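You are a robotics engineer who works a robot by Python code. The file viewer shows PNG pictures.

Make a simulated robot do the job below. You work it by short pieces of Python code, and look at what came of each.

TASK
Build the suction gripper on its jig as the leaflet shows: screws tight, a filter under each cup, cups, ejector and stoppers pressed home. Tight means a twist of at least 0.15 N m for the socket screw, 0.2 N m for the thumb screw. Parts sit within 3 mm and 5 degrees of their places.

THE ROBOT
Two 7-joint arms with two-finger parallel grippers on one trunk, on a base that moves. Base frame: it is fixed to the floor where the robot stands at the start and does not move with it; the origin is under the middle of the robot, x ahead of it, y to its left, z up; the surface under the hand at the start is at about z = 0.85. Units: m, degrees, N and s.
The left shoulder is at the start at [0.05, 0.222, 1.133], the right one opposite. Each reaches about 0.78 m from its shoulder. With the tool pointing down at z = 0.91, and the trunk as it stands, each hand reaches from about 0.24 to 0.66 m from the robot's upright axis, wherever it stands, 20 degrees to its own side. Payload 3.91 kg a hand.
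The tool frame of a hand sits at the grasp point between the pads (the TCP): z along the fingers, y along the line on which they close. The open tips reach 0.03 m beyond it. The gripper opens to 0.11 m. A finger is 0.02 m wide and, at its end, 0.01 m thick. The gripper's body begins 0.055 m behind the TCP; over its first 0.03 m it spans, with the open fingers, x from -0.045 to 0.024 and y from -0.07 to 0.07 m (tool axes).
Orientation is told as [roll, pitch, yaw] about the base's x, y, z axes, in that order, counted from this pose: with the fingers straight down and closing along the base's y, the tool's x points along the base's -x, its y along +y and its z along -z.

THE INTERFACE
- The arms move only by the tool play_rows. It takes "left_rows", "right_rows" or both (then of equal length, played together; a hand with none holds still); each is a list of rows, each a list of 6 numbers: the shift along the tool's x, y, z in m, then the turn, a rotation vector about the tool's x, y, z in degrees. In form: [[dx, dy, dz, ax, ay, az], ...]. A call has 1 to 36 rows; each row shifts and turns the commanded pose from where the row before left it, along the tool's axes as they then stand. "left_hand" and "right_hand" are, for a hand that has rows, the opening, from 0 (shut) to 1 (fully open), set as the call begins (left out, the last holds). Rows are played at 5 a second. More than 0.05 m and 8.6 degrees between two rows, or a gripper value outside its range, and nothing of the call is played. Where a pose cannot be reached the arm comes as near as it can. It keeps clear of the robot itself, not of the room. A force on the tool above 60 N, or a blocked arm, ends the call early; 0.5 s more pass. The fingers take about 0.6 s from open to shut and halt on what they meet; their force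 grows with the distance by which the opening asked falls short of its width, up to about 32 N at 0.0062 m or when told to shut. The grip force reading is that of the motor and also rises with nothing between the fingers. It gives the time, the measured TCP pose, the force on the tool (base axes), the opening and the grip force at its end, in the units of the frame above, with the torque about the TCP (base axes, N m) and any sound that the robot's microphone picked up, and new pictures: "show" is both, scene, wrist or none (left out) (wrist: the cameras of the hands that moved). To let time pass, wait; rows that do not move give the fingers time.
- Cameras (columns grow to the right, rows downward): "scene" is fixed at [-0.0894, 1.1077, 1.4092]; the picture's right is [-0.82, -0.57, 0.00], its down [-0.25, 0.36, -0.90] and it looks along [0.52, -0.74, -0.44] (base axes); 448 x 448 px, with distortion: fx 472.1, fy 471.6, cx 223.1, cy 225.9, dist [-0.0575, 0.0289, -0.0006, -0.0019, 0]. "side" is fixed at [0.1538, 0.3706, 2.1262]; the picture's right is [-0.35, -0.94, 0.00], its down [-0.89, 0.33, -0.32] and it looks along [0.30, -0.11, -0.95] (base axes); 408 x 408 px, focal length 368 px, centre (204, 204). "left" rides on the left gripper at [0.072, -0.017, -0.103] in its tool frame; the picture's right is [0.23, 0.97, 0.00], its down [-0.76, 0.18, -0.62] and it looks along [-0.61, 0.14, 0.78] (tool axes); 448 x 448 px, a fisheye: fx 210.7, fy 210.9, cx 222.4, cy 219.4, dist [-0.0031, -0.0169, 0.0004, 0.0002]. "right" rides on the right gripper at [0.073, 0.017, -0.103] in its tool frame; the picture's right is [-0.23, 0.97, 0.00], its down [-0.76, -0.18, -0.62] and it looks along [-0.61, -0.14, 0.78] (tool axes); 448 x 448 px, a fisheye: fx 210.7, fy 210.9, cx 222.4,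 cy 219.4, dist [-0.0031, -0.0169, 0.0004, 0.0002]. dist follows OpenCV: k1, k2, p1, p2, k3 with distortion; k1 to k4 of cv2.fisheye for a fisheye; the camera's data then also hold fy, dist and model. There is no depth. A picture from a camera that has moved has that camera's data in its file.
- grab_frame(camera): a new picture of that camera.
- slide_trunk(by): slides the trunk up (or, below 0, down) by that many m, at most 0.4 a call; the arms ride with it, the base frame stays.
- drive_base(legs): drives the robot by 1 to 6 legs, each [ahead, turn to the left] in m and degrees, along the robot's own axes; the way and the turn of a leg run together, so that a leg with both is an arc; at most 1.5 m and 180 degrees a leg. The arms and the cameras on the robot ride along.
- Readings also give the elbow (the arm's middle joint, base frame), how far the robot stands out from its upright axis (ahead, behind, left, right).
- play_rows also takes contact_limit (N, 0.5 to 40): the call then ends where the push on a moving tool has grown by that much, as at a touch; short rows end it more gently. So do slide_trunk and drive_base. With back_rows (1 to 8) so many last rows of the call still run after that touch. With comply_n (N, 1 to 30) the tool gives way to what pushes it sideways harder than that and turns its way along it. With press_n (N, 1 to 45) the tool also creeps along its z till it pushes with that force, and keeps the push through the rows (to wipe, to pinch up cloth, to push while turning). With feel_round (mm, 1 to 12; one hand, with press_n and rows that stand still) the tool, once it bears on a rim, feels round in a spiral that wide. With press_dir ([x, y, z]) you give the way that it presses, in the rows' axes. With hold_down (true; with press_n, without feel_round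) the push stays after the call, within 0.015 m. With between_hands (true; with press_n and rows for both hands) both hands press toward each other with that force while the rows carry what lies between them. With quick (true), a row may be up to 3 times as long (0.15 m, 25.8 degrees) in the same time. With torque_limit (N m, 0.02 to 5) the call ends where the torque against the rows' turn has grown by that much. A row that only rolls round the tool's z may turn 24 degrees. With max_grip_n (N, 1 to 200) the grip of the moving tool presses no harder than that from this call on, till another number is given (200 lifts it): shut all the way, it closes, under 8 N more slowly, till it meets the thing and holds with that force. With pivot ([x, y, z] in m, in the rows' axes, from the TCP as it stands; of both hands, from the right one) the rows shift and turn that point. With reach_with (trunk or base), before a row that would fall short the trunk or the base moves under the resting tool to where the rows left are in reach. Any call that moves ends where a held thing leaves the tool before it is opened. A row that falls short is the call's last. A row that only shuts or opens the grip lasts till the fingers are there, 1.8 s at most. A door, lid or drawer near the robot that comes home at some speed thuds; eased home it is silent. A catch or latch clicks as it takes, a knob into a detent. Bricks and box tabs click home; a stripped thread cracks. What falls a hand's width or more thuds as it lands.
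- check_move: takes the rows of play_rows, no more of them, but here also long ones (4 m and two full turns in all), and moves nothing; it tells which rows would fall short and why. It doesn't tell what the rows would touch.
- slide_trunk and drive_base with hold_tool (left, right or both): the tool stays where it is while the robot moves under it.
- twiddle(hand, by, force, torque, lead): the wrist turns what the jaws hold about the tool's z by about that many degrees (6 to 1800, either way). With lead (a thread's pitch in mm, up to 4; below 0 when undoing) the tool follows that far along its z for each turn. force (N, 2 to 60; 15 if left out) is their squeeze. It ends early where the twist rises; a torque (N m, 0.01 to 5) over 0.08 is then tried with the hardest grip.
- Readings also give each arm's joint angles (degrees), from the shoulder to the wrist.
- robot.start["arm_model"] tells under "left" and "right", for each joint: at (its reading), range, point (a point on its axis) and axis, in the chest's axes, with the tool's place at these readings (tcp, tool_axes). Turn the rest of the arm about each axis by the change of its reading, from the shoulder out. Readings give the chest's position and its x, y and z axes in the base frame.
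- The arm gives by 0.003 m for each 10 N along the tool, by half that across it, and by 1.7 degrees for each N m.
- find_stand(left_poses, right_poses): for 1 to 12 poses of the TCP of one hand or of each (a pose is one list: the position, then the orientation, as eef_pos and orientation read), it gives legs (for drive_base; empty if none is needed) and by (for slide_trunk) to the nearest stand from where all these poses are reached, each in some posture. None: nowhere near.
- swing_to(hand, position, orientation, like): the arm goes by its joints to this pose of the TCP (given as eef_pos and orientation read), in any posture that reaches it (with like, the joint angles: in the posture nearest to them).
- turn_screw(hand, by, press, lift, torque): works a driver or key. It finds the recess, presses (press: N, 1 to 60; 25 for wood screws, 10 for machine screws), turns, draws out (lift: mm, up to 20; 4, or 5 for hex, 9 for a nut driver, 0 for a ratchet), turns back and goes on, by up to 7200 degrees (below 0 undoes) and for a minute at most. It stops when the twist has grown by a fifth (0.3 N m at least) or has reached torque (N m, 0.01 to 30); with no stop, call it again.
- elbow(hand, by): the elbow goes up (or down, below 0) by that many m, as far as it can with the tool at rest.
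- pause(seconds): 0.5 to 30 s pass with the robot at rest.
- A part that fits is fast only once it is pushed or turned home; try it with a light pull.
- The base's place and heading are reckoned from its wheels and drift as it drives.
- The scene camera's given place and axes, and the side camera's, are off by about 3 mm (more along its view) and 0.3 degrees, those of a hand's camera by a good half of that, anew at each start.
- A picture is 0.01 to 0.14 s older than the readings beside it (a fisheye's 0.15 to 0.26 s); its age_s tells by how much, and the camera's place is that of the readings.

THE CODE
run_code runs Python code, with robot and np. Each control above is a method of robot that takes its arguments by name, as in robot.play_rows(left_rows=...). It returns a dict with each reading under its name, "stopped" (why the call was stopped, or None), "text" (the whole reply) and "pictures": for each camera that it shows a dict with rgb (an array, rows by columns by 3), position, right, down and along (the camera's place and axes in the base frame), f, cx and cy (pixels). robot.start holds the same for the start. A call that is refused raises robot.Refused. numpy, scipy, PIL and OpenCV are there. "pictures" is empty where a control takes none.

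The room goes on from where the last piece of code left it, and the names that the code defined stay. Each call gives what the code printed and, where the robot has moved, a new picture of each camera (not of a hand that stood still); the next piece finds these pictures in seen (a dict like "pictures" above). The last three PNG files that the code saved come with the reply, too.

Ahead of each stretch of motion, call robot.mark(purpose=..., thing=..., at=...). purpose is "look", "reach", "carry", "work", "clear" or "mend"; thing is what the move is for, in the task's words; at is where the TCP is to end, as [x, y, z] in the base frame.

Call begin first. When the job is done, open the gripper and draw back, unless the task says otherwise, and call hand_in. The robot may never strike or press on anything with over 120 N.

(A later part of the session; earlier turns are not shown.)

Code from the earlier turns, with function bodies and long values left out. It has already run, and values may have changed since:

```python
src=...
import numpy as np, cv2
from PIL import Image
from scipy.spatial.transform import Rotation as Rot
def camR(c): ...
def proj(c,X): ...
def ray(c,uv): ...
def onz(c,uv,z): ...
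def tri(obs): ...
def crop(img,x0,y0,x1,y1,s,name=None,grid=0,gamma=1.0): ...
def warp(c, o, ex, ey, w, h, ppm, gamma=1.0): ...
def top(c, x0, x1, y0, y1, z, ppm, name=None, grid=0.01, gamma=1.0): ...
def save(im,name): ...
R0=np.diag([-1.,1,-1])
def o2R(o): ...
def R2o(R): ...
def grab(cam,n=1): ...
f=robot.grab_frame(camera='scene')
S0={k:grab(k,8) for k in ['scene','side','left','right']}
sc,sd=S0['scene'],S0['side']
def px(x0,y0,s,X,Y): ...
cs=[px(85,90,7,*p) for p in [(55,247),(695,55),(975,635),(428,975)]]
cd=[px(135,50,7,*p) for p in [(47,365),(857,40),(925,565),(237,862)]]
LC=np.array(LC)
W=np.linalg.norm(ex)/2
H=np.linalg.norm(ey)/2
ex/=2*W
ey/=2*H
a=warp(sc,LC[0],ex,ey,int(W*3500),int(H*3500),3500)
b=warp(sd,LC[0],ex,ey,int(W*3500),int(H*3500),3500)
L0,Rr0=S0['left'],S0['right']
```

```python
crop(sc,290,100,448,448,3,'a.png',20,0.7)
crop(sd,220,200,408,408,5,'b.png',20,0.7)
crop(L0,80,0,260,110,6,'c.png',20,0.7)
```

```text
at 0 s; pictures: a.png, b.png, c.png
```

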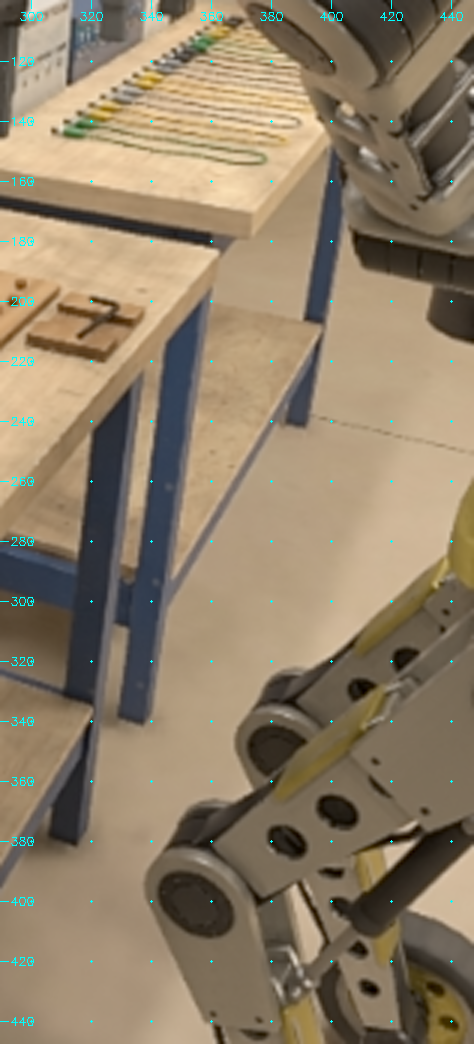

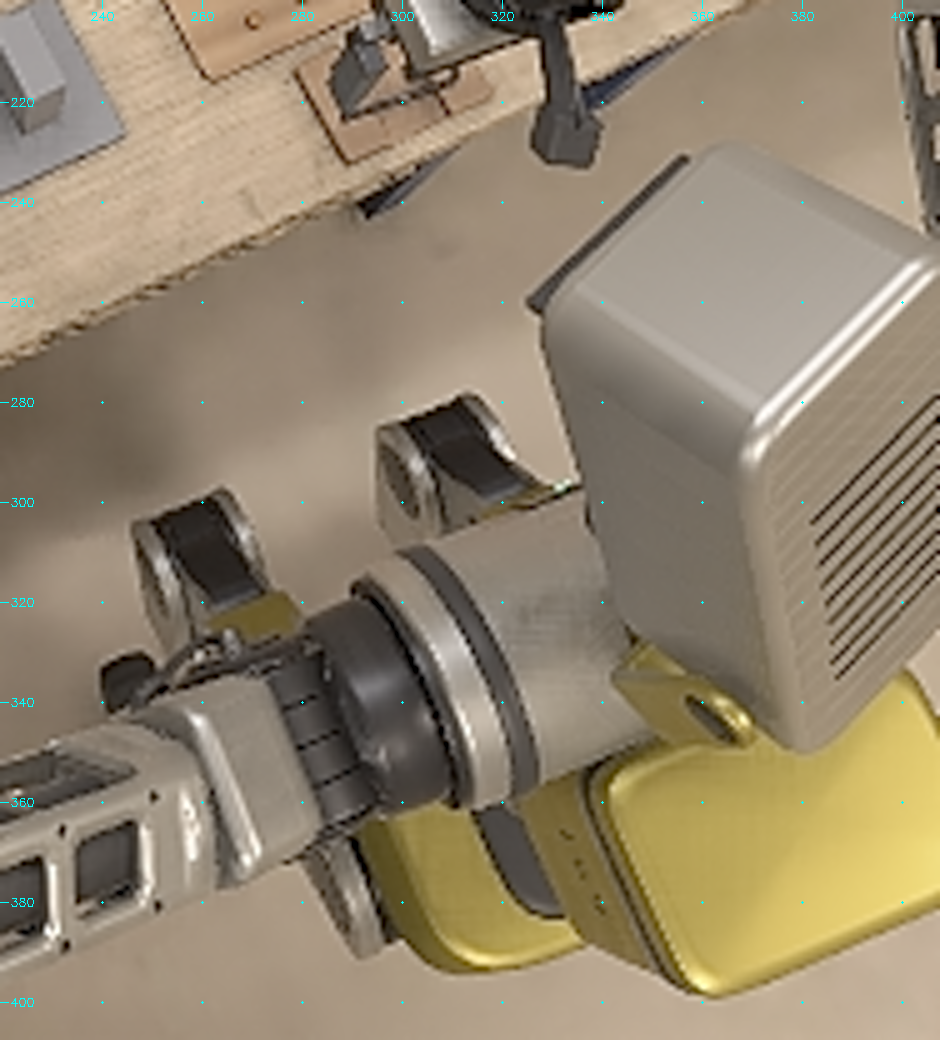

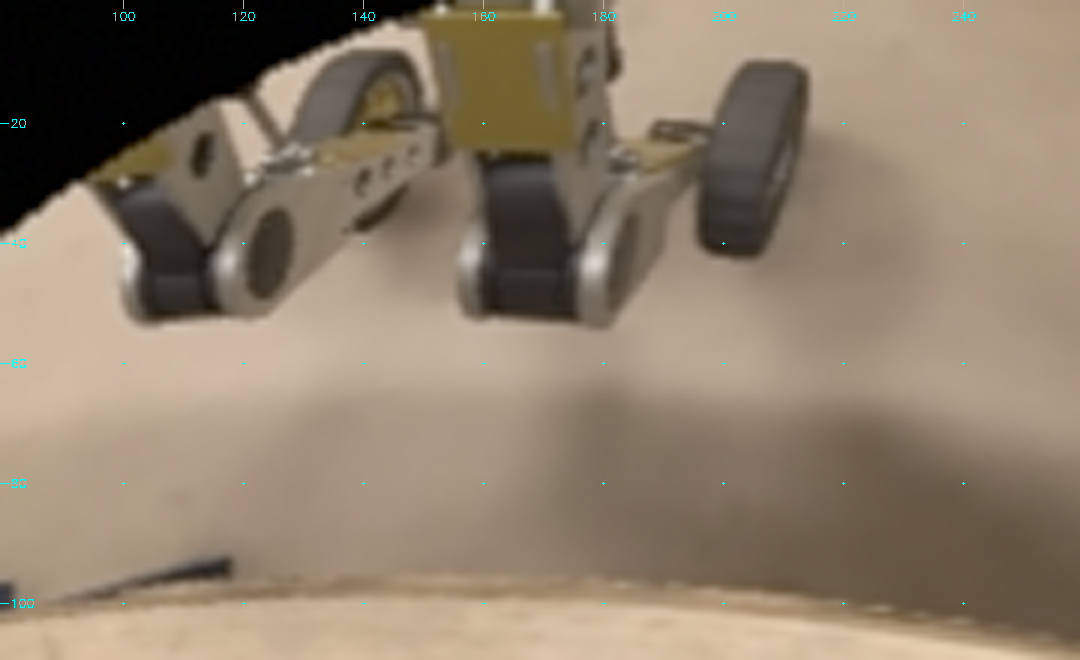

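```python
print('knee hub',tri([(sc,(355,399)),(sd,(249.5,316)),(L0,(183,40))]))
print('r knee hub',tri([(sc,(382,349)),(sd,(299,295)),(L0,(123.5,41.5))]))
print('leg foot',onz(sc,[(315,381),(307,378),(337,340)],0))
for z in (0.2,0.25,0.3): print('shelf',z,onz(sc,[(320,335),(290,395),(252,447)],z).round(3))
print('table edge',onz(sc,[(362,183),(300,257),(180,391)],0.85).round(3))
print('table edge side',onz(sd,[(50,350),(240,264),(340,213)],0.85).round(3))
print('knee front',onz(L0,[(168,52),(110,53)],0.42).round(3))
print('wheel',onz(L0,[(201,42)],0.1).round(3))
# head front
print(onz(sd,[(325,261),(357,231)],1.35).round(3),onz(sd,[(325,261),(357,231)],1.45).round(3), onz(sd,[(299,309),(335,297)],1.133).round(3))
AM=robot.start['arm_model']
src2=r'''
from scipy.optimize import least_squares
def fk(side,q,full=False):
    m=AM[side]; R=np.eye(3); t=np.zeros(3); pts=[]
    for i in range(7):
        p=np.array(m['point'][i]); a=np.array(m['axis'][i]); a=a/np.linalg.norm(a)
        pts.append(R@p+t)
        Ri=Rot.from_rotvec(a*np.radians(q[i]-m['at'][i])).as_matrix()
        t=t+R@(p-Ri@p); R=R@Ri
    P=R@np.array(m['tcp'])+t; T=R@np.array(m['tool_axes']).T
    return (P,T,pts) if full else (P,T)
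def ik(side,P,T,q0,chest,heading=0,w=0.002):
    Rc=Rot.from_euler('z',heading,degrees=True).as_matrix()
    Pc=Rc.T@(np.asarray(P)-chest); Tc=Rc.T@T
    rg=np.array(AM[side]['range']); q0=np.clip(q0,rg[:,0]+0.01,rg[:,1]-0.01)
    def f(q):
        p,t=fk(side,q)
        return np.r_[(p-Pc)*1000,np.degrees(Rot.from_matrix(t@Tc.T).as_rotvec())*3,(q-q0)*w]
    s=least_squares(f,q0,bounds=(rg[:,0],rg[:,1]))
    return s.x,np.linalg.norm(s.fun[:3]),np.linalg.norm(s.fun[3:6])/3
'''
open('h2.py','w').write(src2); exec(src2)
for s in ('left','right'):
    p=np.array(AM[s]['point']); print(np.linalg.norm(p[3]-p[1]),np.linalg.norm(p[5]-p[3]),np.linalg.norm(np.array(AM[s]['tcp'])-p[5]))
```

```text
knee hub (array([0.13583465, 0.16469551, 0.46501515]), [array([ 3.72, -0.52]), array([ 0.7 , -0.07]), array([1.62, 2.39])])
r knee hub (array([ 0.14386946, -0.07295427,  0.46280672]), [array([ 2.65, -0.75]), array([ 0.36, -0.33]), array([1.4 , 1.27])])
leg foot [[ 4.29808036e-01 -2.89198997e-01  0.00000000e+00]
 [ 4.64475628e-01 -2.86096229e-01  2.22044605e-16]
 [ 4.58019270e-01 -5.82664892e-01  0.00000000e+00]]
shelf 0.2 [[ 0.449 -0.333  0.2  ]
 [ 0.398  0.017  0.2  ]
 [ 0.393  0.267  0.2  ]]
shelf 0.25 [[ 0.426 -0.273  0.25 ]
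 [ 0.378  0.062  0.25 ]
 [ 0.373  0.301  0.25 ]]
shelf 0.3 [[ 0.404 -0.214  0.3  ]
 [ 0.358  0.107  0.3  ]
 [ 0.354  0.336  0.3  ]]
table edge [[ 0.376 -0.368  0.85 ]
 [ 0.321  0.201  0.85 ]
 [ 0.283  0.695  0.85 ]]
table edge side [[ 0.266  0.858  0.85 ]
 [ 0.312  0.179  0.85 ]
 [ 0.358 -0.23   0.85 ]]
knee front [[ 0.178  0.1    0.42 ]
 [ 0.182 -0.157  0.42 ]]
wheel [[0.069 0.174 0.1  ]]
[[ 0.194  0.083  1.35 ]
 [ 0.229 -0.011  1.35 ]] [[0.188 0.12  1.45 ]
 [0.219 0.038 1.45 ]] [[0.115 0.122 1.133]
 [0.11  0.021 1.133]]
0.2983329851022176 0.28868124289603575 0.19000002631578766
0.2982406578587165 0.2886348211841392 0.19000010526312877
at 0 s; pictures: none, as the robot has not moved
```

```python
for x in (0.0,0.03,0.06,0.09,0.12,0.15):
    print(x,[proj(sc,[x,y,0.85])[0].round(0) for y in (-0.1,0,0.1)])
ST={'r':robot.start}
def pose(side,r=None):
    r=r or ST['r']; return np.array(r[side+'_eef_pos'],float),o2R(r[side+'_orientation'])
def rows_from(p0,R0_,seq):
    rows=[];p=p0;R=R0_
    for (p1,R1) in seq:
        d=R.T@(np.asarray(p1)-p); a=np.degrees(Rot.from_matrix(R.T@R1).as_rotvec())
        rows.append([float(v) for v in np.r_[d,a]]); p=np.asarray(p1);R=R1
    return rows
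def chk(side,seq,dx=0):
    p,R=pose(side)
    rows=rows_from(p,R,[(np.array(a)-[dx,0,0],o2R(o)) for a,o in seq])
    r=robot.check_move(**{side+'_rows':rows}); return r['text']
print(repr(robot.start['left_eef_pos']))
d=0.15
print('arm',chk('left',[([0.56,0.64,1.0],[0,0,-85]),([0.56,0.64,0.9],[0,0,-85])],d))
print('arm2',chk('left',[([0.56,0.64,1.0],[0,0,95]),([0.56,0.64,0.9],[0,0,95]),([0.48,0.27,0.98],[0,0,95])],d))
print('pin',chk('left',[([0.41,0.62,0.92],[0,0,5]),([0.47,0.355,0.93],[0,0,5])],d))
print('bar',chk('right',[([0.8,-0.27,1.0],[0,-30,5]),([0.863,-0.274,0.885],[0,-30,5]),([0.49,0.16,1.05],[0,-30,5]),([0.49,0.16,0.99],[0,-30,5])],d))
for yaw in (5,50,95,140):
  print('cup near',yaw,chk('right',[([0.58,-0.05,1.0],[0,0,yaw]),([0.365,0.15,1.04],[0,0,yaw]),([0.365,0.15,1.0],[0,0,yaw])],d))
print('cup far',chk('right',[([0.58,-0.05,1.0],[0,0,50]),([0.615,0.175,1.04],[0,0,50]),([0.615,0.175,1.0],[0,0,50])],d))
```

```text
0.0 [array([467., 244.]), array([459., 261.]), array([450., 279.])]
0.03 [array([455., 241.]), array([446., 257.]), array([436., 275.])]
0.06 [array([442., 238.]), array([433., 254.]), array([423., 271.])]
0.09 [array([431., 235.]), array([421., 250.]), array([410., 267.])]
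0.12 [array([419., 232.]), array([409., 247.]), array([397., 264.])]
0.15 [array([408., 229.]), array([397., 244.]), array([384., 260.])]
[0.3257, 0.3468, 1.1754]
arm every row is in reach
arm2 every row is in reach
pin every row is in reach
bar right hand would fall short: row 2 (row 2: joint 7 at its end (1 is at the shoulder); short by 0.005 m and 0.0 degrees; another posture of the arm reaches the last pose; with reach_with the robot looks for a place from which the rows are in reach)
cup near 5 every row is in reach
cup near 50 every row is in reach
cup near 95 right hand would fall short: row 1, 2 (row 1: joint 6, 7 at its end (1 is at the shoulder); short by 0.054 m and 23.0 degrees; another posture of the arm reaches the last pose; with reach_with the robot looks for a place from which the rows are in reach)
cup near 140 right hand would fall short: row 1, 2, 3 (row 1: joint 6, 7 at its end (1 is at the shoulder); short by 0.1 m and 64.0 degrees; another posture of the arm reaches the last pose; with reach_with the robot looks for a place from which the rows are in reach)
cup far right hand would fall short: row 2, 3 (row 2: joint 2 at its end (1 is at the shoulder); short by 0.02 m and 0.0 degrees; no clear posture reaches the last pose from here; it does with the base 0.1 m ahead and 0.0 to the left; it does with the tool turned by [11.0, -10.0, 0.0] degrees about the base axes; with reach_with the robot looks for a place from which the rows are in reach)
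at 0 s; pictures: scene, side
```

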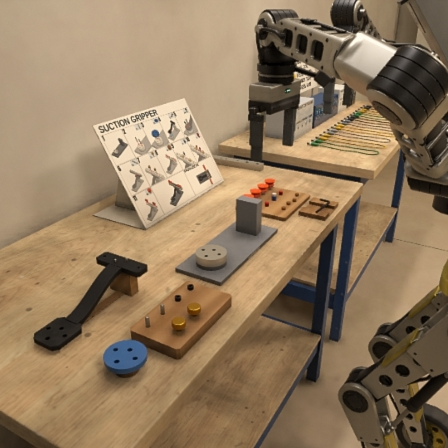

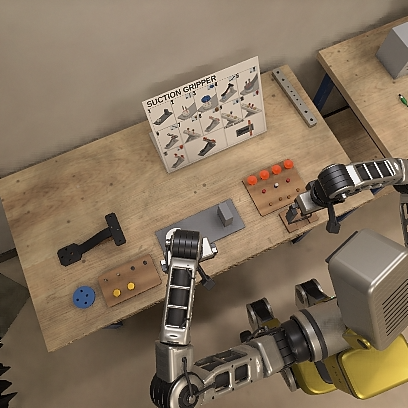

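```python
rng=np.random.default_rng(0)
def sols(side,P,o,chest,n=25):
    rg=np.array(AM[side]['range']); out=[]
    mid=rg.mean(1); half=(rg[:,1]-rg[:,0])/2
    Pc=np.asarray(P)-chest; T=o2R(o) if len(np.shape(o))==1 else o
    for i in range(n):
        q0=mid+half*rng.uniform(-0.8,0.8,7)
        def f(q):
            p,t=fk(side,q)
            return np.r_[(p-Pc)*1000,np.degrees(Rot.from_matrix(t@T.T).as_rotvec())*3,((q-mid)/half)**3*0.3]
        s=least_squares(f,q0,bounds=(rg[:,0],rg[:,1]),max_nfev=60)
        if np.linalg.norm(s.fun[:6])<1 and not any(np.abs(s.x-o_).max()<25 for o_,_ in out):
            out.append((s.x,fk(side,s.x,True)[2][3]+chest))
    return out
ch=np.array([0.17,0,1.133])
import time; t=time.time()
for nm,P,o in [('look',[0.62,0.1,1.09],[0,-50,5]),('bar',[0.863,-0.274,0.885],[0,-25,5]),('barplace',[0.49,0.16,0.99],[0,-25,5]),('cup',[0.58,-0.05,0.9],[0,0,5]),('cupnear',[0.365,0.15,1.0],[0,0,5]),('cupfar',[0.615,0.175,1.0],[0,0,5])]:
    print(nm)
    for q,e in sols('right',P,o,ch,10): print('  ',q.round(0),e.round(2))
print(time.time()-t)
```

```text
look
   [115.  -1. -97. 100.  64. -85.  99.] [ 0.49 -0.2   1.26]
   [ 117.   -1.  -98.  100. -115.   83.  -80.] [ 0.49 -0.2   1.26]
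bar
   [ 69.  16. -37.  34.  40. -71.   0.] [ 0.5  -0.29  1.04]
   [  84.   23.  -95.   35.  -90.   56. -172.] [ 0.5  -0.32  1.1 ]
   [ 75.  21. -63.  34.  62. -65.   5.] [ 0.5  -0.31  1.07]
   [ 85. -11.  98.  35.  99.  59. 147.] [ 0.51 -0.19  1.1 ]
barplace
   [111. -17. -98.  96. -95.  82. -71.] [ 0.48 -0.12  1.23]
   [102. -16. -92.  96.  77. -91. 107.] [ 0.5  -0.12  1.19]
cup
   [ 91.  24. -99. 102.  89. -82.  73.] [ 0.5  -0.32  1.13]
   [ 103.   20. -114.  102.  -81.   69. -108.] [ 0.5  -0.31  1.19]
cupnear
   [116. -18. -92. 101. -67.  76. -69.] [ 0.47 -0.11  1.25]
   [111. -18. -90. 101. 109. -80. 112.] [ 0.48 -0.11  1.23]
cupfar
7.6991400718688965
at 0 s; pictures: none, as the robot has not moved
```

```python
def Rt(yaw,tilt=0,az=None):
    # tool yawed by `yaw`, then leaned so that its z swings by `tilt` toward azimuth az
    R=Rot.from_euler('z',yaw,degrees=True).as_matrix()@R0
    if tilt:
        a=np.radians(az); ax=np.array([np.sin(a),-np.cos(a),0])
        R=Rot.from_rotvec(ax*np.radians(tilt)).as_matrix()@R
    return R
print(Rt(0,30,0)[:,2],R2o(Rt(0,30,0)))
def chk(side,seq,dx=0):
    p,R=pose(side)
    rows=rows_from(p,R,[(np.array(a)-[dx,0,0],o if np.shape(o)==(3,3) else o2R(o)) for a,o in seq])
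    r=robot.check_move(**{side+'_rows':rows}); return r['text'][:260]
for d in (0.17,):
  print('look',chk('right',[([0.705,0.07,1.105],Rt(5,52,5))],d))
  for y1 in (-85,95):
    print('bar',y1,chk('right',[([0.705,0.07,1.105],Rt(5,52,5)),([0.7,-0.15,1.1],Rt(y1,25,5)),([0.8,-0.27,1.0],Rt(185,25,5)),([0.863,-0.274,0.885],Rt(185,25,5)),([0.7,-0.2,1.05],Rt(185,25,5)),([0.49,0.16,1.05],Rt(185,25,5)),([0.49,0.16,0.97],Rt(185,25,5))],d))
  for yaw in (-85,-40,5,50,95):
    print('L near',yaw,chk('left',[([0.48,0.2,1.05],[0,0,yaw]),([0.365,0.15,1.04],[0,0,yaw]),([0.365,0.15,0.99],[0,0,yaw])],d))
    print('L tray',yaw,chk('left',[([0.48,0.2,1.05],[0,0,yaw]),([0.6,-0.13,1.0],[0,0,yaw]),([0.6,-0.13,0.9],[0,0,yaw]),([0.49,-0.12,0.9],[0,0,yaw])],d))
```

```text
[ 0.5        0.        -0.8660254] [  0. -30.   0.]
look every row is in reach
bar -85 every row is in reach
bar 95 right hand would fall short: row 2, 3, 4, 5, 6, 7 (row 2: joint 7 at its end (1 is at the shoulder); short by 0.08 m and 34.0 degrees; another posture of the arm reaches the last pose; with reach_with the robot looks for a place from which the rows are in reac
L near -85 left hand would fall short: row 2, 3 (row 2: joint 4 at its end (1 is at the shoulder); short by 0.045 m and 0.0 degrees; the last pose is in reach with the trunk moved by -0.1 m; with reach_with the robot looks for a place from which the rows are in reach)
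L tray -85 left hand would fall short: row 2, 3, 4 (row 2: the arm would meet the other arm; short by 0.253 m and 0.0 degrees; another posture of the arm reaches the last pose; with reach_with the robot looks for a place from which the rows are in reach)
L near -40 left hand would fall short: row 2, 3 (row 2: joint 4 at its end (1 is at the shoulder); short by 0.047 m and 0.0 degrees; the last pose is in reach with the trunk moved by -0.1 m; with reach_with the robot looks for a place from which the rows are in reach)
L tray -40 left hand would fall short: row 2, 3, 4 (row 2: the arm would meet the other arm; short by 0.255 m and 0.0 degrees; another posture of the arm reaches the last pose; with reach_with the robot looks for a place from which the rows are in reach)
L near 5 left hand would fall short: row 2, 3 (row 2: joint 4 at its end (1 is at the shoulder); short by 0.049 m and 0.0 degrees; the last pose is in reach with the trunk moved by -0.1 m; with reach_with the robot looks for a place from which the rows are in reach)
L tray 5 left hand would fall short: row 2, 3, 4 (row 2: the arm would meet the other arm; short by 0.253 m and 0.0 degrees; another posture of the arm reaches the last pose; with reach_with the robot looks for a place from which the rows are in reach)
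L near 50 left hand would fall short: row 2, 3 (row 2: joint 4 at its end (1 is at the shoulder); short by 0.046 m and 0.0 degrees; the last pose is in reach with the trunk moved by -0.1 m; with reach_with the robot looks for a place from which the rows are in reach)
L tray 50 left hand would fall short: row 2, 3, 4 (row 2: the arm would meet the other arm; short by 0.256 m and 0.0 degrees; another posture of the arm reaches the last pose; with reach_with the robot looks for a place from which the rows are in reach)
L near 95 left hand would fall short: row 2, 3 (row 2: joint 4 at its end (1 is at the shoulder); short by 0.043 m and 0.0 degrees; the last pose is in reach with the trunk moved by -0.1 m; with reach_with the robot looks for a place from which the rows are in reach)
L tray 95 left hand would fall short: row 2, 3, 4 (row 2: the arm would meet the other arm; short by 0.258 m and 0.0 degrees; another posture of the arm reaches the last pose; with reach_with the robot looks for a place from which the rows are in reach)
at 0 s; pictures: scene, side
```

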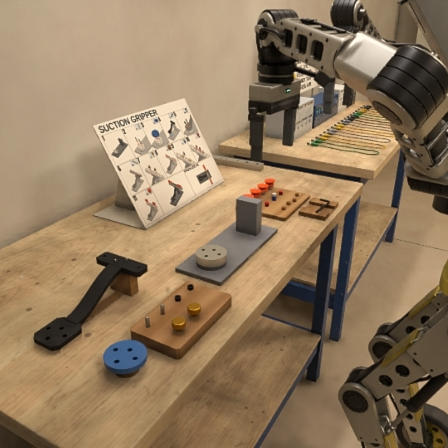

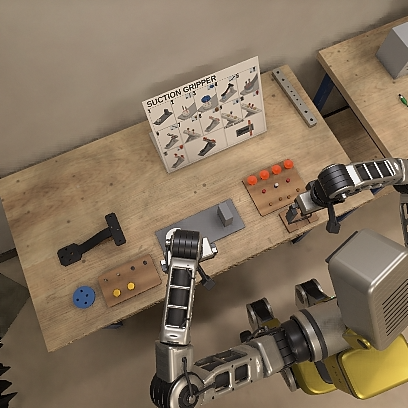

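```python
src3=r'''
from scipy.spatial.transform import Slerp
from scipy.ndimage import gaussian_filter1d
LOG=[]
def upd(r,verbose=True,sides=('left','right')):
    ST['r']=r; LOG.append({k:v for k,v in r.items() if k!='pictures'})
    if verbose:
        print('t',r['time_s'],'stopped:',r['stopped'])
        for s in sides:
            print(' ',s,r[s+'_eef_pos'],r[s+'_orientation'],'F',r[s+'_wrist_force'],'T',r[s+'_ft_torque'],'gap',r[s+'_finger_gap'],r[s+'_grasp_force'],'q',np.round(r[s+'_joint angles']).astype(int).tolist())
        std=('time_s','left_','right_','trunk travel','robot x','stands out','chest ')
        for l in r['text'].split('\n'):
            if l.strip() and not l.startswith(std): print('  >',l)
    return r
def dense(p0,Ra,wps,blend=0.02):
    P=[np.asarray(p0,float)]+[np.asarray(w[0],float) for w in wps]; Rs=Rot.from_matrix([Ra]+[w[1] for w in wps])
    L=[max(np.linalg.norm(P[i+1]-P[i]),np.degrees((Rs[i].inv()*Rs[i+1]).magnitude())*0.05/8.6,1e-6) for i in range(len(wps))]
    S=np.r_[0,np.cumsum(L)]; s=np.linspace(0,S[-1],400); s[-1]=S[-1]
    X=np.stack([np.interp(s,S,np.array(P)[:,k]) for k in range(3)],1); Q=Slerp(S,Rs)(s).as_quat()
    for i in range(1,len(Q)):
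        if Q[i]@Q[i-1]<0: Q[i]*=-1
    if len(wps)>1 and blend>0:
        sg=min(blend/(S[-1]/399),60); n=int(4*sg)+1
        def sm(A):
            B=np.r_[2*A[0]-A[n:0:-1],A,2*A[-1]-A[-2:-n-2:-1]]; return gaussian_filter1d(B,sg,axis=0)[n:-n]
        X=sm(X); Q=sm(Q); X[0]=P[0]; X[-1]=P[-1]
    return X,Rot.from_quat(Q),S[-1]
def prof(n,ramp=2.0):
    k=np.arange(n)+0.5; v=np.minimum(1,np.minimum(k,n-k)/ramp); return np.cumsum(v)/v.sum(), v.sum()
def nrows(L,step,ramp=2.0):
    n=1
    while L/prof(n,ramp)[1]*min(1,(n/2)/ramp)>step: n+=1
    return n
def mkrows(side,wps,n=None,step=0.042,blend=0.02,start=None):
    p0,Ra=start or pose(side); X,Q,L=dense(p0,Ra,wps,blend)
    n=n or nrows(L,step); u=prof(n)[0]*399; u[-1]=399; sl=Slerp(np.arange(400),Q)
    seq=[(np.array([np.interp(a,np.arange(400),X[:,k]) for k in range(3)]),sl(min(a,399)).as_matrix()) for a in u]
    seq[-1]=(np.asarray(wps[-1][0],float),wps[-1][1])
    return rows_from(p0,Ra,seq)
def go(left=None,right=None,lh=None,rh=None,step=0.042,blend=0.02,check=True,verbose=True,**kw):
    W={s:w for s,w in (('left',left),('right',right)) if w is not None}
    n=max(len(mkrows(s,w,step=step,blend=blend)) for s,w in W.items())
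    a={s+'_rows':mkrows(s,w,n=n,blend=blend) for s,w in W.items()}
    if check and n<=36:
        t=robot.check_move(**a)['text']
        if 'every row is in reach' not in t: print('NOT MOVED:',t); return None
    if lh is not None: kw['left_hand']=lh
    if rh is not None: kw['right_hand']=rh
    for i in range(0,n,36):
        r=upd(robot.play_rows(**{k:v[i:i+36] for k,v in a.items()},**kw),verbose,tuple(W))
        if r['stopped']: break
    return r
VIEWS={}
def snap(name,cam,n=4):
    c=grab(cam,n)
    if cam in ('left','right'):
        c['tp'],c['tR']=pose(cam); c['gap']=ST['r'][cam+'_finger_gap']
    c['cam']=cam; VIEWS[name]=c; return c
'''
open('h3.py','w').write(src3); exec(src3)
for k in ('left','right'):
    S0[k]['tp'],S0[k]['tR']=pose(k); S0[k]['cam']=k
    print(k,S0[k]['tR'].T@(S0[k]['position']-S0[k]['tp']),(camR(S0[k])@S0[k]['tR']).round(4))
robot.mark(purpose='reach',thing='jig and parts on the bench',at=[0.496,0.347,1.175])
r=upd(robot.drive_base(legs=[[0.17,0]])); print(r['text'])
```

```text
left [ 0.0724168  -0.01621667 -0.10505501] [[ 0.227   0.974   0.0023]
 [-0.7624  0.1791 -0.6219]
 [-0.6061  0.1393  0.783 ]]
right [ 0.07233043  0.01737379 -0.1026    ] [[-2.257e-01  9.742e-01 -7.000e-04]
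 [-7.624e-01 -1.771e-01 -6.224e-01]
 [-6.064e-01 -1.398e-01  7.827e-01]]
t 4.8 stopped: stopped in leg 1: the robot was blocked (the scanner: something stands in the base's way); the commanded pose is now the measured one
  left [0.4175, 0.349, 1.1759] [-0.1, 0.1, 0.2] F [-0.4, 0.0, -0.1] T [-0.01, 0.0, 0.0] gap 0.1101 0.1 q [0, 125, 23, 107, 130, -99, 27]
  right [0.4354, 0.0005, 1.1963] [0.1, 0.0, 0.1] F [0.6, -0.3, 0.3] T [0.0, -0.04, 0.0] gap 0.11 0.0 q [113, 10, -67, 89, -65, 115, -91]
  > stops so far: 1
  > stopped in leg 1: the robot was blocked (the scanner: something stands in the base's way); the commanded pose is now the measured one
time_s: 4.8
left_eef_pos: [0.4175, 0.349, 1.1759]
left_orientation: [-0.1, 0.1, 0.2]
left_wrist_force: [-0.4, 0.0, -0.1]
left_ft_torque: [-0.01, 0.0, 0.0]
left_finger_gap: 0.1101
left_grasp_force: 0.1
left_joint angles: [0.5, 124.8, 23.1, 106.7, 130.5, -98.8, 27.1]
left_elbow: [0.1586, 0.4627, 1.3085]
right_eef_pos: [0.4354, 0.0005, 1.1963]
right_orientation: [0.1, 0.0, 0.1]
right_wrist_force: [0.6, -0.3, 0.3]
right_ft_torque: [0.0, -0.04, 0.0]
right_finger_gap: 0.11
right_grasp_force: 0.0
right_joint angles: [113.1, 10.5, -67.3, 89.3, -65.2, 115.2, -90.8]
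right_elbow: [0.4134, -0.2589, 1.2575]
trunk travel left (down, up): [-0.375, 0.107]
robot x, y, heading: [0.0907, -0.004, 0.3]
stands out: [0.394, 0.293, 0.536, 0.322]
chest position: [0.0936, 0.0001, 1.1334]
chest axes: [[1.0, 0.0042, 0.0], [-0.0042, 1.0, 0.0], [0.0, 0.0, 1.0]]
stops so far: 1
stopped in leg 1: the robot was blocked (the scanner: something stands in the base's way); the commanded pose is now the measured one
at 5 s; pictures: scene, right, left, side
```

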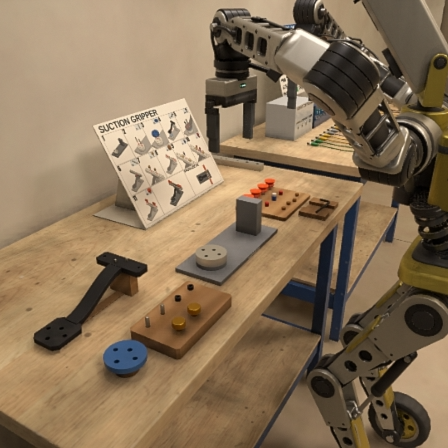

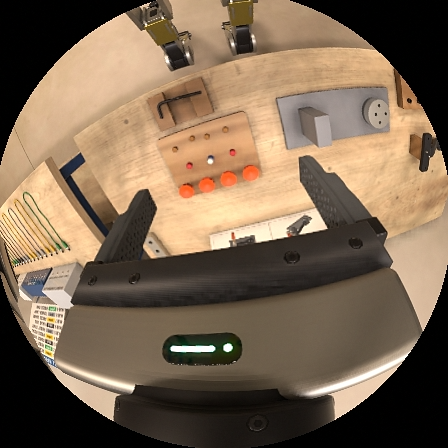

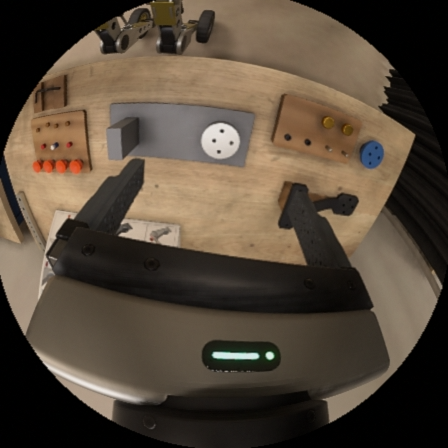

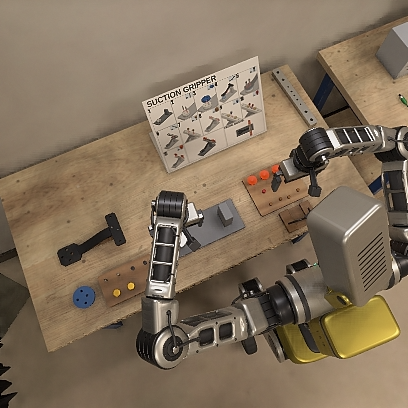

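```python
for k in ('left','right'):
    c=snap('d_'+k,k,6)
    print(k,c['position'],c['position']-S0[k]['position'],c['tp']-S0[k]['tp'],c['tR'].T@(c['position']-c['tp']))
    print(Rot.from_matrix(camR(c).T@camR(S0[k])).as_rotvec(degrees=True))
    for i in range(3):
        g=grab(k); print(g['position'],g['along'],g['age_s'])
print(repr(ST['r']['left_joint angles']),ST['r'].keys())
```

```text
left [0.3436 0.3323 1.2791] [ 0.0905  0.0019 -0.0012] [0.0918 0.0022 0.0005] [ 0.07413785 -0.01662181 -0.10304191]
[0.03808388 0.0807776  0.34249435]
[0.3436 0.3323 1.2791] [ 0.6055  0.1449 -0.7825] 0.229
[0.3436 0.3323 1.2791] [ 0.6055  0.1449 -0.7825] 0.229
[0.3436 0.3323 1.2791] [ 0.6055  0.1449 -0.7825] 0.229
right [0.3605 0.0157 1.3   ] [9.19e-02 1.00e-04 1.60e-03] [0.0945 0.0024 0.0005] [ 0.07487336  0.01551167 -0.10367308]
[ 0.0093954  -0.03079968  0.19130374]
[0.3605 0.0157 1.3   ] [ 0.6071 -0.1388 -0.7824] 0.166
[0.3605 0.0157 1.3   ] [ 0.6071 -0.1388 -0.7824] 0.166
[0.3605 0.0157 1.3   ] [ 0.6071 -0.1388 -0.7824] 0.166
[0.5, 124.8, 23.1, 106.7, 130.5, -98.8, 27.1] dict_keys(['stopped', 'text', 'time_s', 'left_eef_pos', 'left_orientation', 'left_wrist_force', 'left_ft_torque', 'left_finger_gap', 'left_grasp_force', 'left_joint angles', 'left_elbow', 'right_eef_pos', 'right_orientation', 'right_wrist_force', 'right_ft_torque', 'right_finger_gap', 'right_grasp_force', 'right_joint angles', 'right_elbow', 'trunk travel left (down, up)', 'robot x, y, heading', 'stands out', 'chest position', 'chest axes', 'stops so far', 'stopped in leg 1', 'pictures'])
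at 5 s; pictures: none, as the robot has not moved
```

```python
sc2=snap('scene1','scene',8); sd2=snap('side1','side',8)
crop(sc2,130,240,235,345,10,'a.png',10)
crop(sd2,55,205,165,315,10,'b.png',10)
crop(VIEWS['d_left'],190,85,395,185,7,'c.png',10)
```

```text
at 5 s; pictures: a.png, b.png, c.png
```

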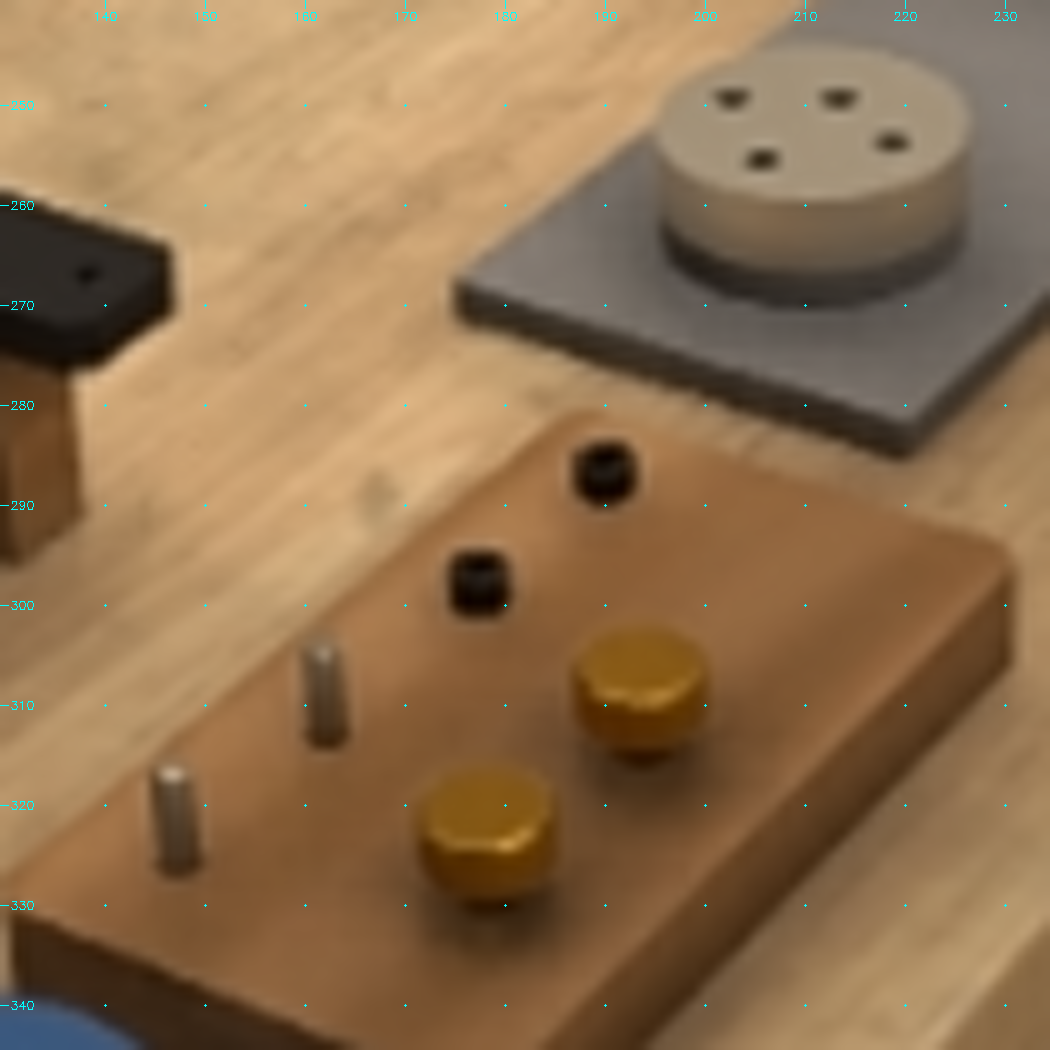

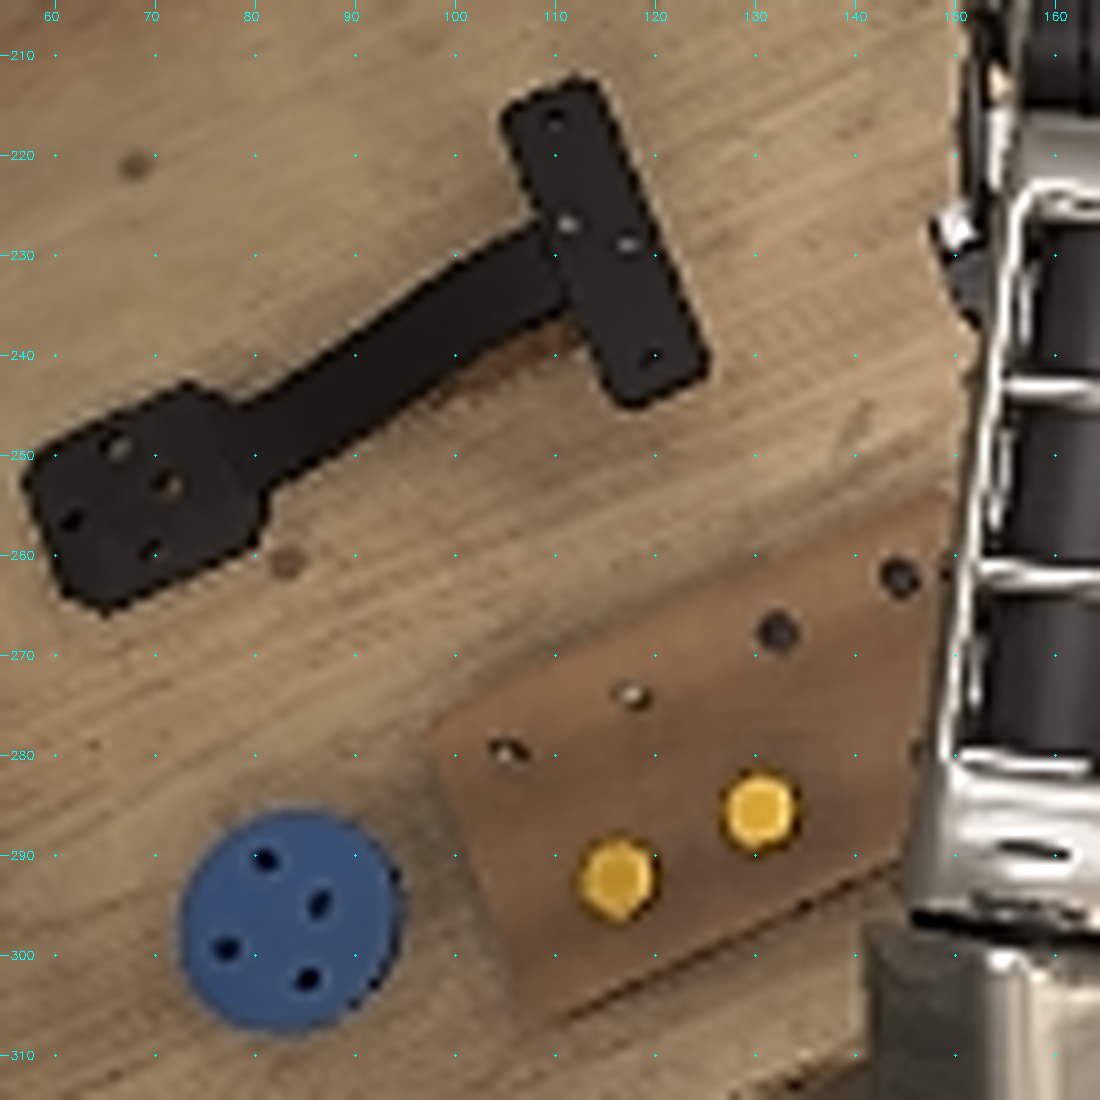

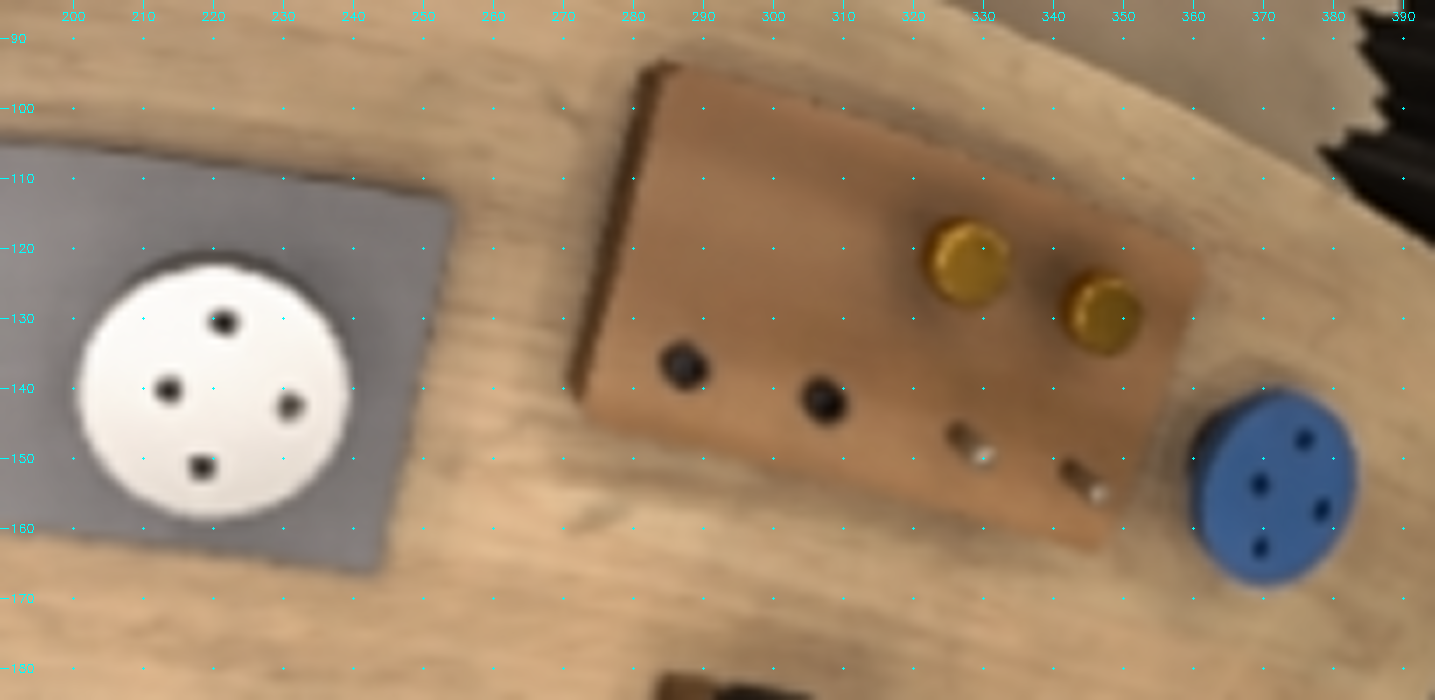

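```python
src4=r'''
def blob(c,uv,r=3.0,dark=True,ch=None):
    im=np.asarray(c['rgb'],np.float32); g=im.mean(2) if ch is None else im@np.asarray(ch,np.float32)
    u,v=uv
    for it in range(5):
        R=int(r*1.6+2); x0,y0=int(round(u))-R,int(round(v))-R
        w=g[y0:y0+2*R+1,x0:x0+2*R+1]; X,Y=np.meshgrid(np.arange(x0,x0+2*R+1),np.arange(y0,y0+2*R+1))
        d=np.hypot(X-u,Y-v); bg=np.median(w[(d>r)&(d<r*1.5+1)])
        a=(bg-w) if dark else (w-bg); m=np.clip(r+0.5-d,0,1); a=np.clip(a-0.25*(a*m).max(),0,None)*m
        u,v=(a*X).sum()/a.sum(),(a*Y).sum()/a.sum()
    return (float(u),float(v))
def tool_fk(side,r=None):
    r=r or ST['r']; p,T=fk(side,np.array(r[side+'_joint angles'])); A=np.array(r['chest axes']).T
    U,_,Vt=np.linalg.svd(A); A=U@Vt; U,_,Vt=np.linalg.svd(T); T=U@Vt
    return np.array(r['chest position'])+A@p, A@T
'''
open('h4.py','w').write(src4); exec(src4)
dl=VIEWS['d_left']
F={'fl_far':[(sc2,(202.7,249.3)),(dl,(218.4,151.3))],'fl_near':[(sc2,(218.6,253.7)),(dl,(221.4,130.5))],'fl_l':[(sc2,(205.7,255.4)),(dl,(231,142.5))],'fl_r':[(sc2,(213.4,249.3)),(dl,(213.5,140.3))],
'sp_far':[(sc2,(115,349)),(dl,(369.6,162.8)),(sd2,(81,290.4))],'sp_near':[(sc2,(134.6,358)),(dl,(375.9,147.4)),(sd2,(85.3,302.3))],'sp_l':[(sc2,(116,361)),(dl,(378.3,157.4)),(sd2,(77.1,299.3))],'sp_r':[(sc2,(129.2,349.2)),(dl,(369.6,153.8)),(sd2,(86.4,294.8))]}
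for k,ob in F.items():
    ob=[(c,blob(c,uv,2.8)) for c,uv in ob]; X,e=tri(ob); print(k,X.round(4),e)
G={'pin1':[(sc2,(161.7,304.7)),(dl,(329.9,149.5)),(sd2,(117.5,273.8))],'pin2':[(sc2,(146.6,316.8)),(dl,(346.4,154.9)),(sd2,(105,279.8))],
'scr1':[(sc2,(190,285.3)),(dl,(287.6,137)),(sd2,(144.4,262.2))],'scr2':[(sc2,(177.4,296)),(dl,(307.6,142)),(sd2,(132.2,267.7))],
'th1':[(sc2,(193.5,305.8)),(dl,(328.4,122.2)),(sd2,(130.3,285.6))],'th2':[(sc2,(178,319.8)),(dl,(347.7,129.4)),(sd2,(116.2,292.3))],
'pin1base':[(sc2,(162,313.2)),(dl,(326.5,146.8))],'pin2base':[(sc2,(147.3,325.8)),(dl,(342.5,152))],
'arm_far':[(sc2,(48,327.8)),(sd2,(66.3,249.1))],'arm_near':[(sc2,(64.2,335.2)),(sd2,(69.7,259.6))],'arm_l':[(sc2,(47,337.8)),(sd2,(61.6,256.5))],'arm_r':[(sc2,(61,328)),(sd2,(71.3,253))],
'T_far':[(sc2,(104.2,255.5)),(sd2,(110,216.3))],'T_near':[(sc2,(138.3,266.8)),(sd2,(119.6,240.1))],'Tp1':[(sc2,(115,259.4)),(sd2,(111.2,226.9))],'Tp2':[(sc2,(126,258.5)),(sd2,(117.1,228.9))]}
for k,ob in G.items():
    X,e=tri(ob); print(k,X.round(4),e)
print(tool_fk('left')[0],tool_fk('right')[0])
```

```text
fl_far [0.4872 0.3596 0.8884] [array([1.56, 0.58]), array([0.44, 1.85])]
fl_near [0.4447 0.3558 0.8892] [array([1.72, 0.48]), array([0.53, 2.  ])]
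fl_l [0.4639 0.3789 0.8889] [array([1.65, 0.57]), array([0.46, 1.93])]
fl_r [0.4671 0.3456 0.8886] [array([1.62, 0.51]), array([0.49, 1.91])]
sp_far [0.4058 0.7093 0.8823] [array([1.38, 0.76]), array([0.03, 1.73]), array([0.23, 0.46])]
sp_near [0.3636 0.7057 0.8826] [array([1.73, 0.7 ]), array([0.03, 1.91]), array([0.19, 0.49])]
sp_l [0.3824 0.7283 0.8827] [array([1.74, 0.81]), array([0.03, 1.79]), array([0.15, 0.43])]
sp_r [0.3857 0.6959 0.8826] [array([1.48, 0.79]), array([0.12, 1.91]), array([0.32, 0.46])]
pin1 [0.4157 0.5799 0.8926] [array([1.8 , 0.82]), array([0.22, 2.18]), array([0.15, 0.27])]
pin2 [0.4114 0.6243 0.8938] [array([2.1 , 0.91]), array([0.15, 1.92]), array([-0.06,  0.13])]
scr1 [0.4242 0.4852 0.8817] [array([1.77, 0.71]), array([0.49, 2.35]), array([0.24, 0.19])]
scr2 [0.4203 0.5296 0.8822] [array([1.78, 0.72]), array([0.25, 2.31]), array([0.16, 0.31])]
th1 [0.3633 0.5504 0.8948] [array([1.99, 0.63]), array([0.36, 2.54]), array([0.25, 0.33])]
th2 [0.3589 0.5997 0.8952] [array([2.21, 0.8 ]), array([0.34, 2.4 ]), array([0.19, 0.24])]
pin1base [0.4154 0.5807 0.8738] [array([1.9 , 0.83]), array([0.32, 1.73])]
pin2base [0.4114 0.6252 0.8744] [array([1.84, 0.86]), array([0.28, 1.57])]
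arm_far [0.566  0.7281 0.8669] [array([0.39, 0.1 ]), array([-0.17, -0.11])]
arm_near [0.5253 0.7249 0.8672] [array([-0.12, -0.03]), array([0.07, 0.03])]
arm_l [0.5447 0.7479 0.8676] [array([-0.53, -0.13]), array([0.26, 0.13])]
arm_r [0.5463 0.7148 0.867 ] [array([0.2 , 0.05]), array([-0.08, -0.06])]
T_far [0.608  0.5461 0.9208] [array([0.22, 0.05]), array([-0.1 , -0.08])]
T_near [0.5166 0.5383 0.921 ] [array([0.3 , 0.07]), array([-0.14, -0.11])]
Tp1 [0.5684 0.5515 0.927 ] [array([0.36, 0.09]), array([-0.17, -0.13])]
Tp2 [0.5548 0.5347 0.9259] [array([0.13, 0.03]), array([-0.05, -0.05])]
[0.41733709 0.34824413 1.17648274] [ 4.35190839e-01 -1.29217895e-04  1.19686982e+00]
at 5 s; pictures: none, as the robot has not moved
```

```python
robot.mark(purpose='look',thing='leaflet (right hand), while the left hand heads for the first pin',at=[0.705,0.07,1.105])
r=go(left=[([0.416,0.572,1.0],Rt(5))],right=[([0.705,0.07,1.105],Rt(5,52,5))],lh=0.3)
cl=snap('L1','left',6); cr=snap('Rleaf','right',10)
a=warp(cr,LC[0],ex,ey,int(W*3500),int(H*3500),3500); save(a,'a.png')
for s in ('left','right'):
    p,R=tool_fk(s); print(s,p.round(4),R2o(R).round(2))
```

```text
t 7.3 stopped: None
  left [0.4146, 0.572, 1.0012] [0.2, -0.2, 5.1] F [-0.6, -0.3, -0.6] T [-0.03, -0.02, 0.0] gap 0.0329 0.1 q [27, 103, -29, 89, 101, -89, -2]
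  right [0.7056, 0.0693, 1.1046] [-0.3, -52.0, 5.3] F [-0.8, -0.3, -0.5] T [-0.03, 0.02, 0.01] gap 0.11 0.1 q [109, 0, -101, 69, -118, 67, -106]
  > left joints allow a turn about the tool's z of: [170.0, -200.0]
  > right joints allow a turn about the tool's z of: [300.0, -70.0]
  > stops so far: 1
left [0.4154 0.5722 1.001 ] [ 0.24 -0.21  5.  ]
right [0.7059 0.0697 1.1043] [ -0.32 -52.11   5.08]
at 7 s; pictures: scene, right, left, side, a.png
```

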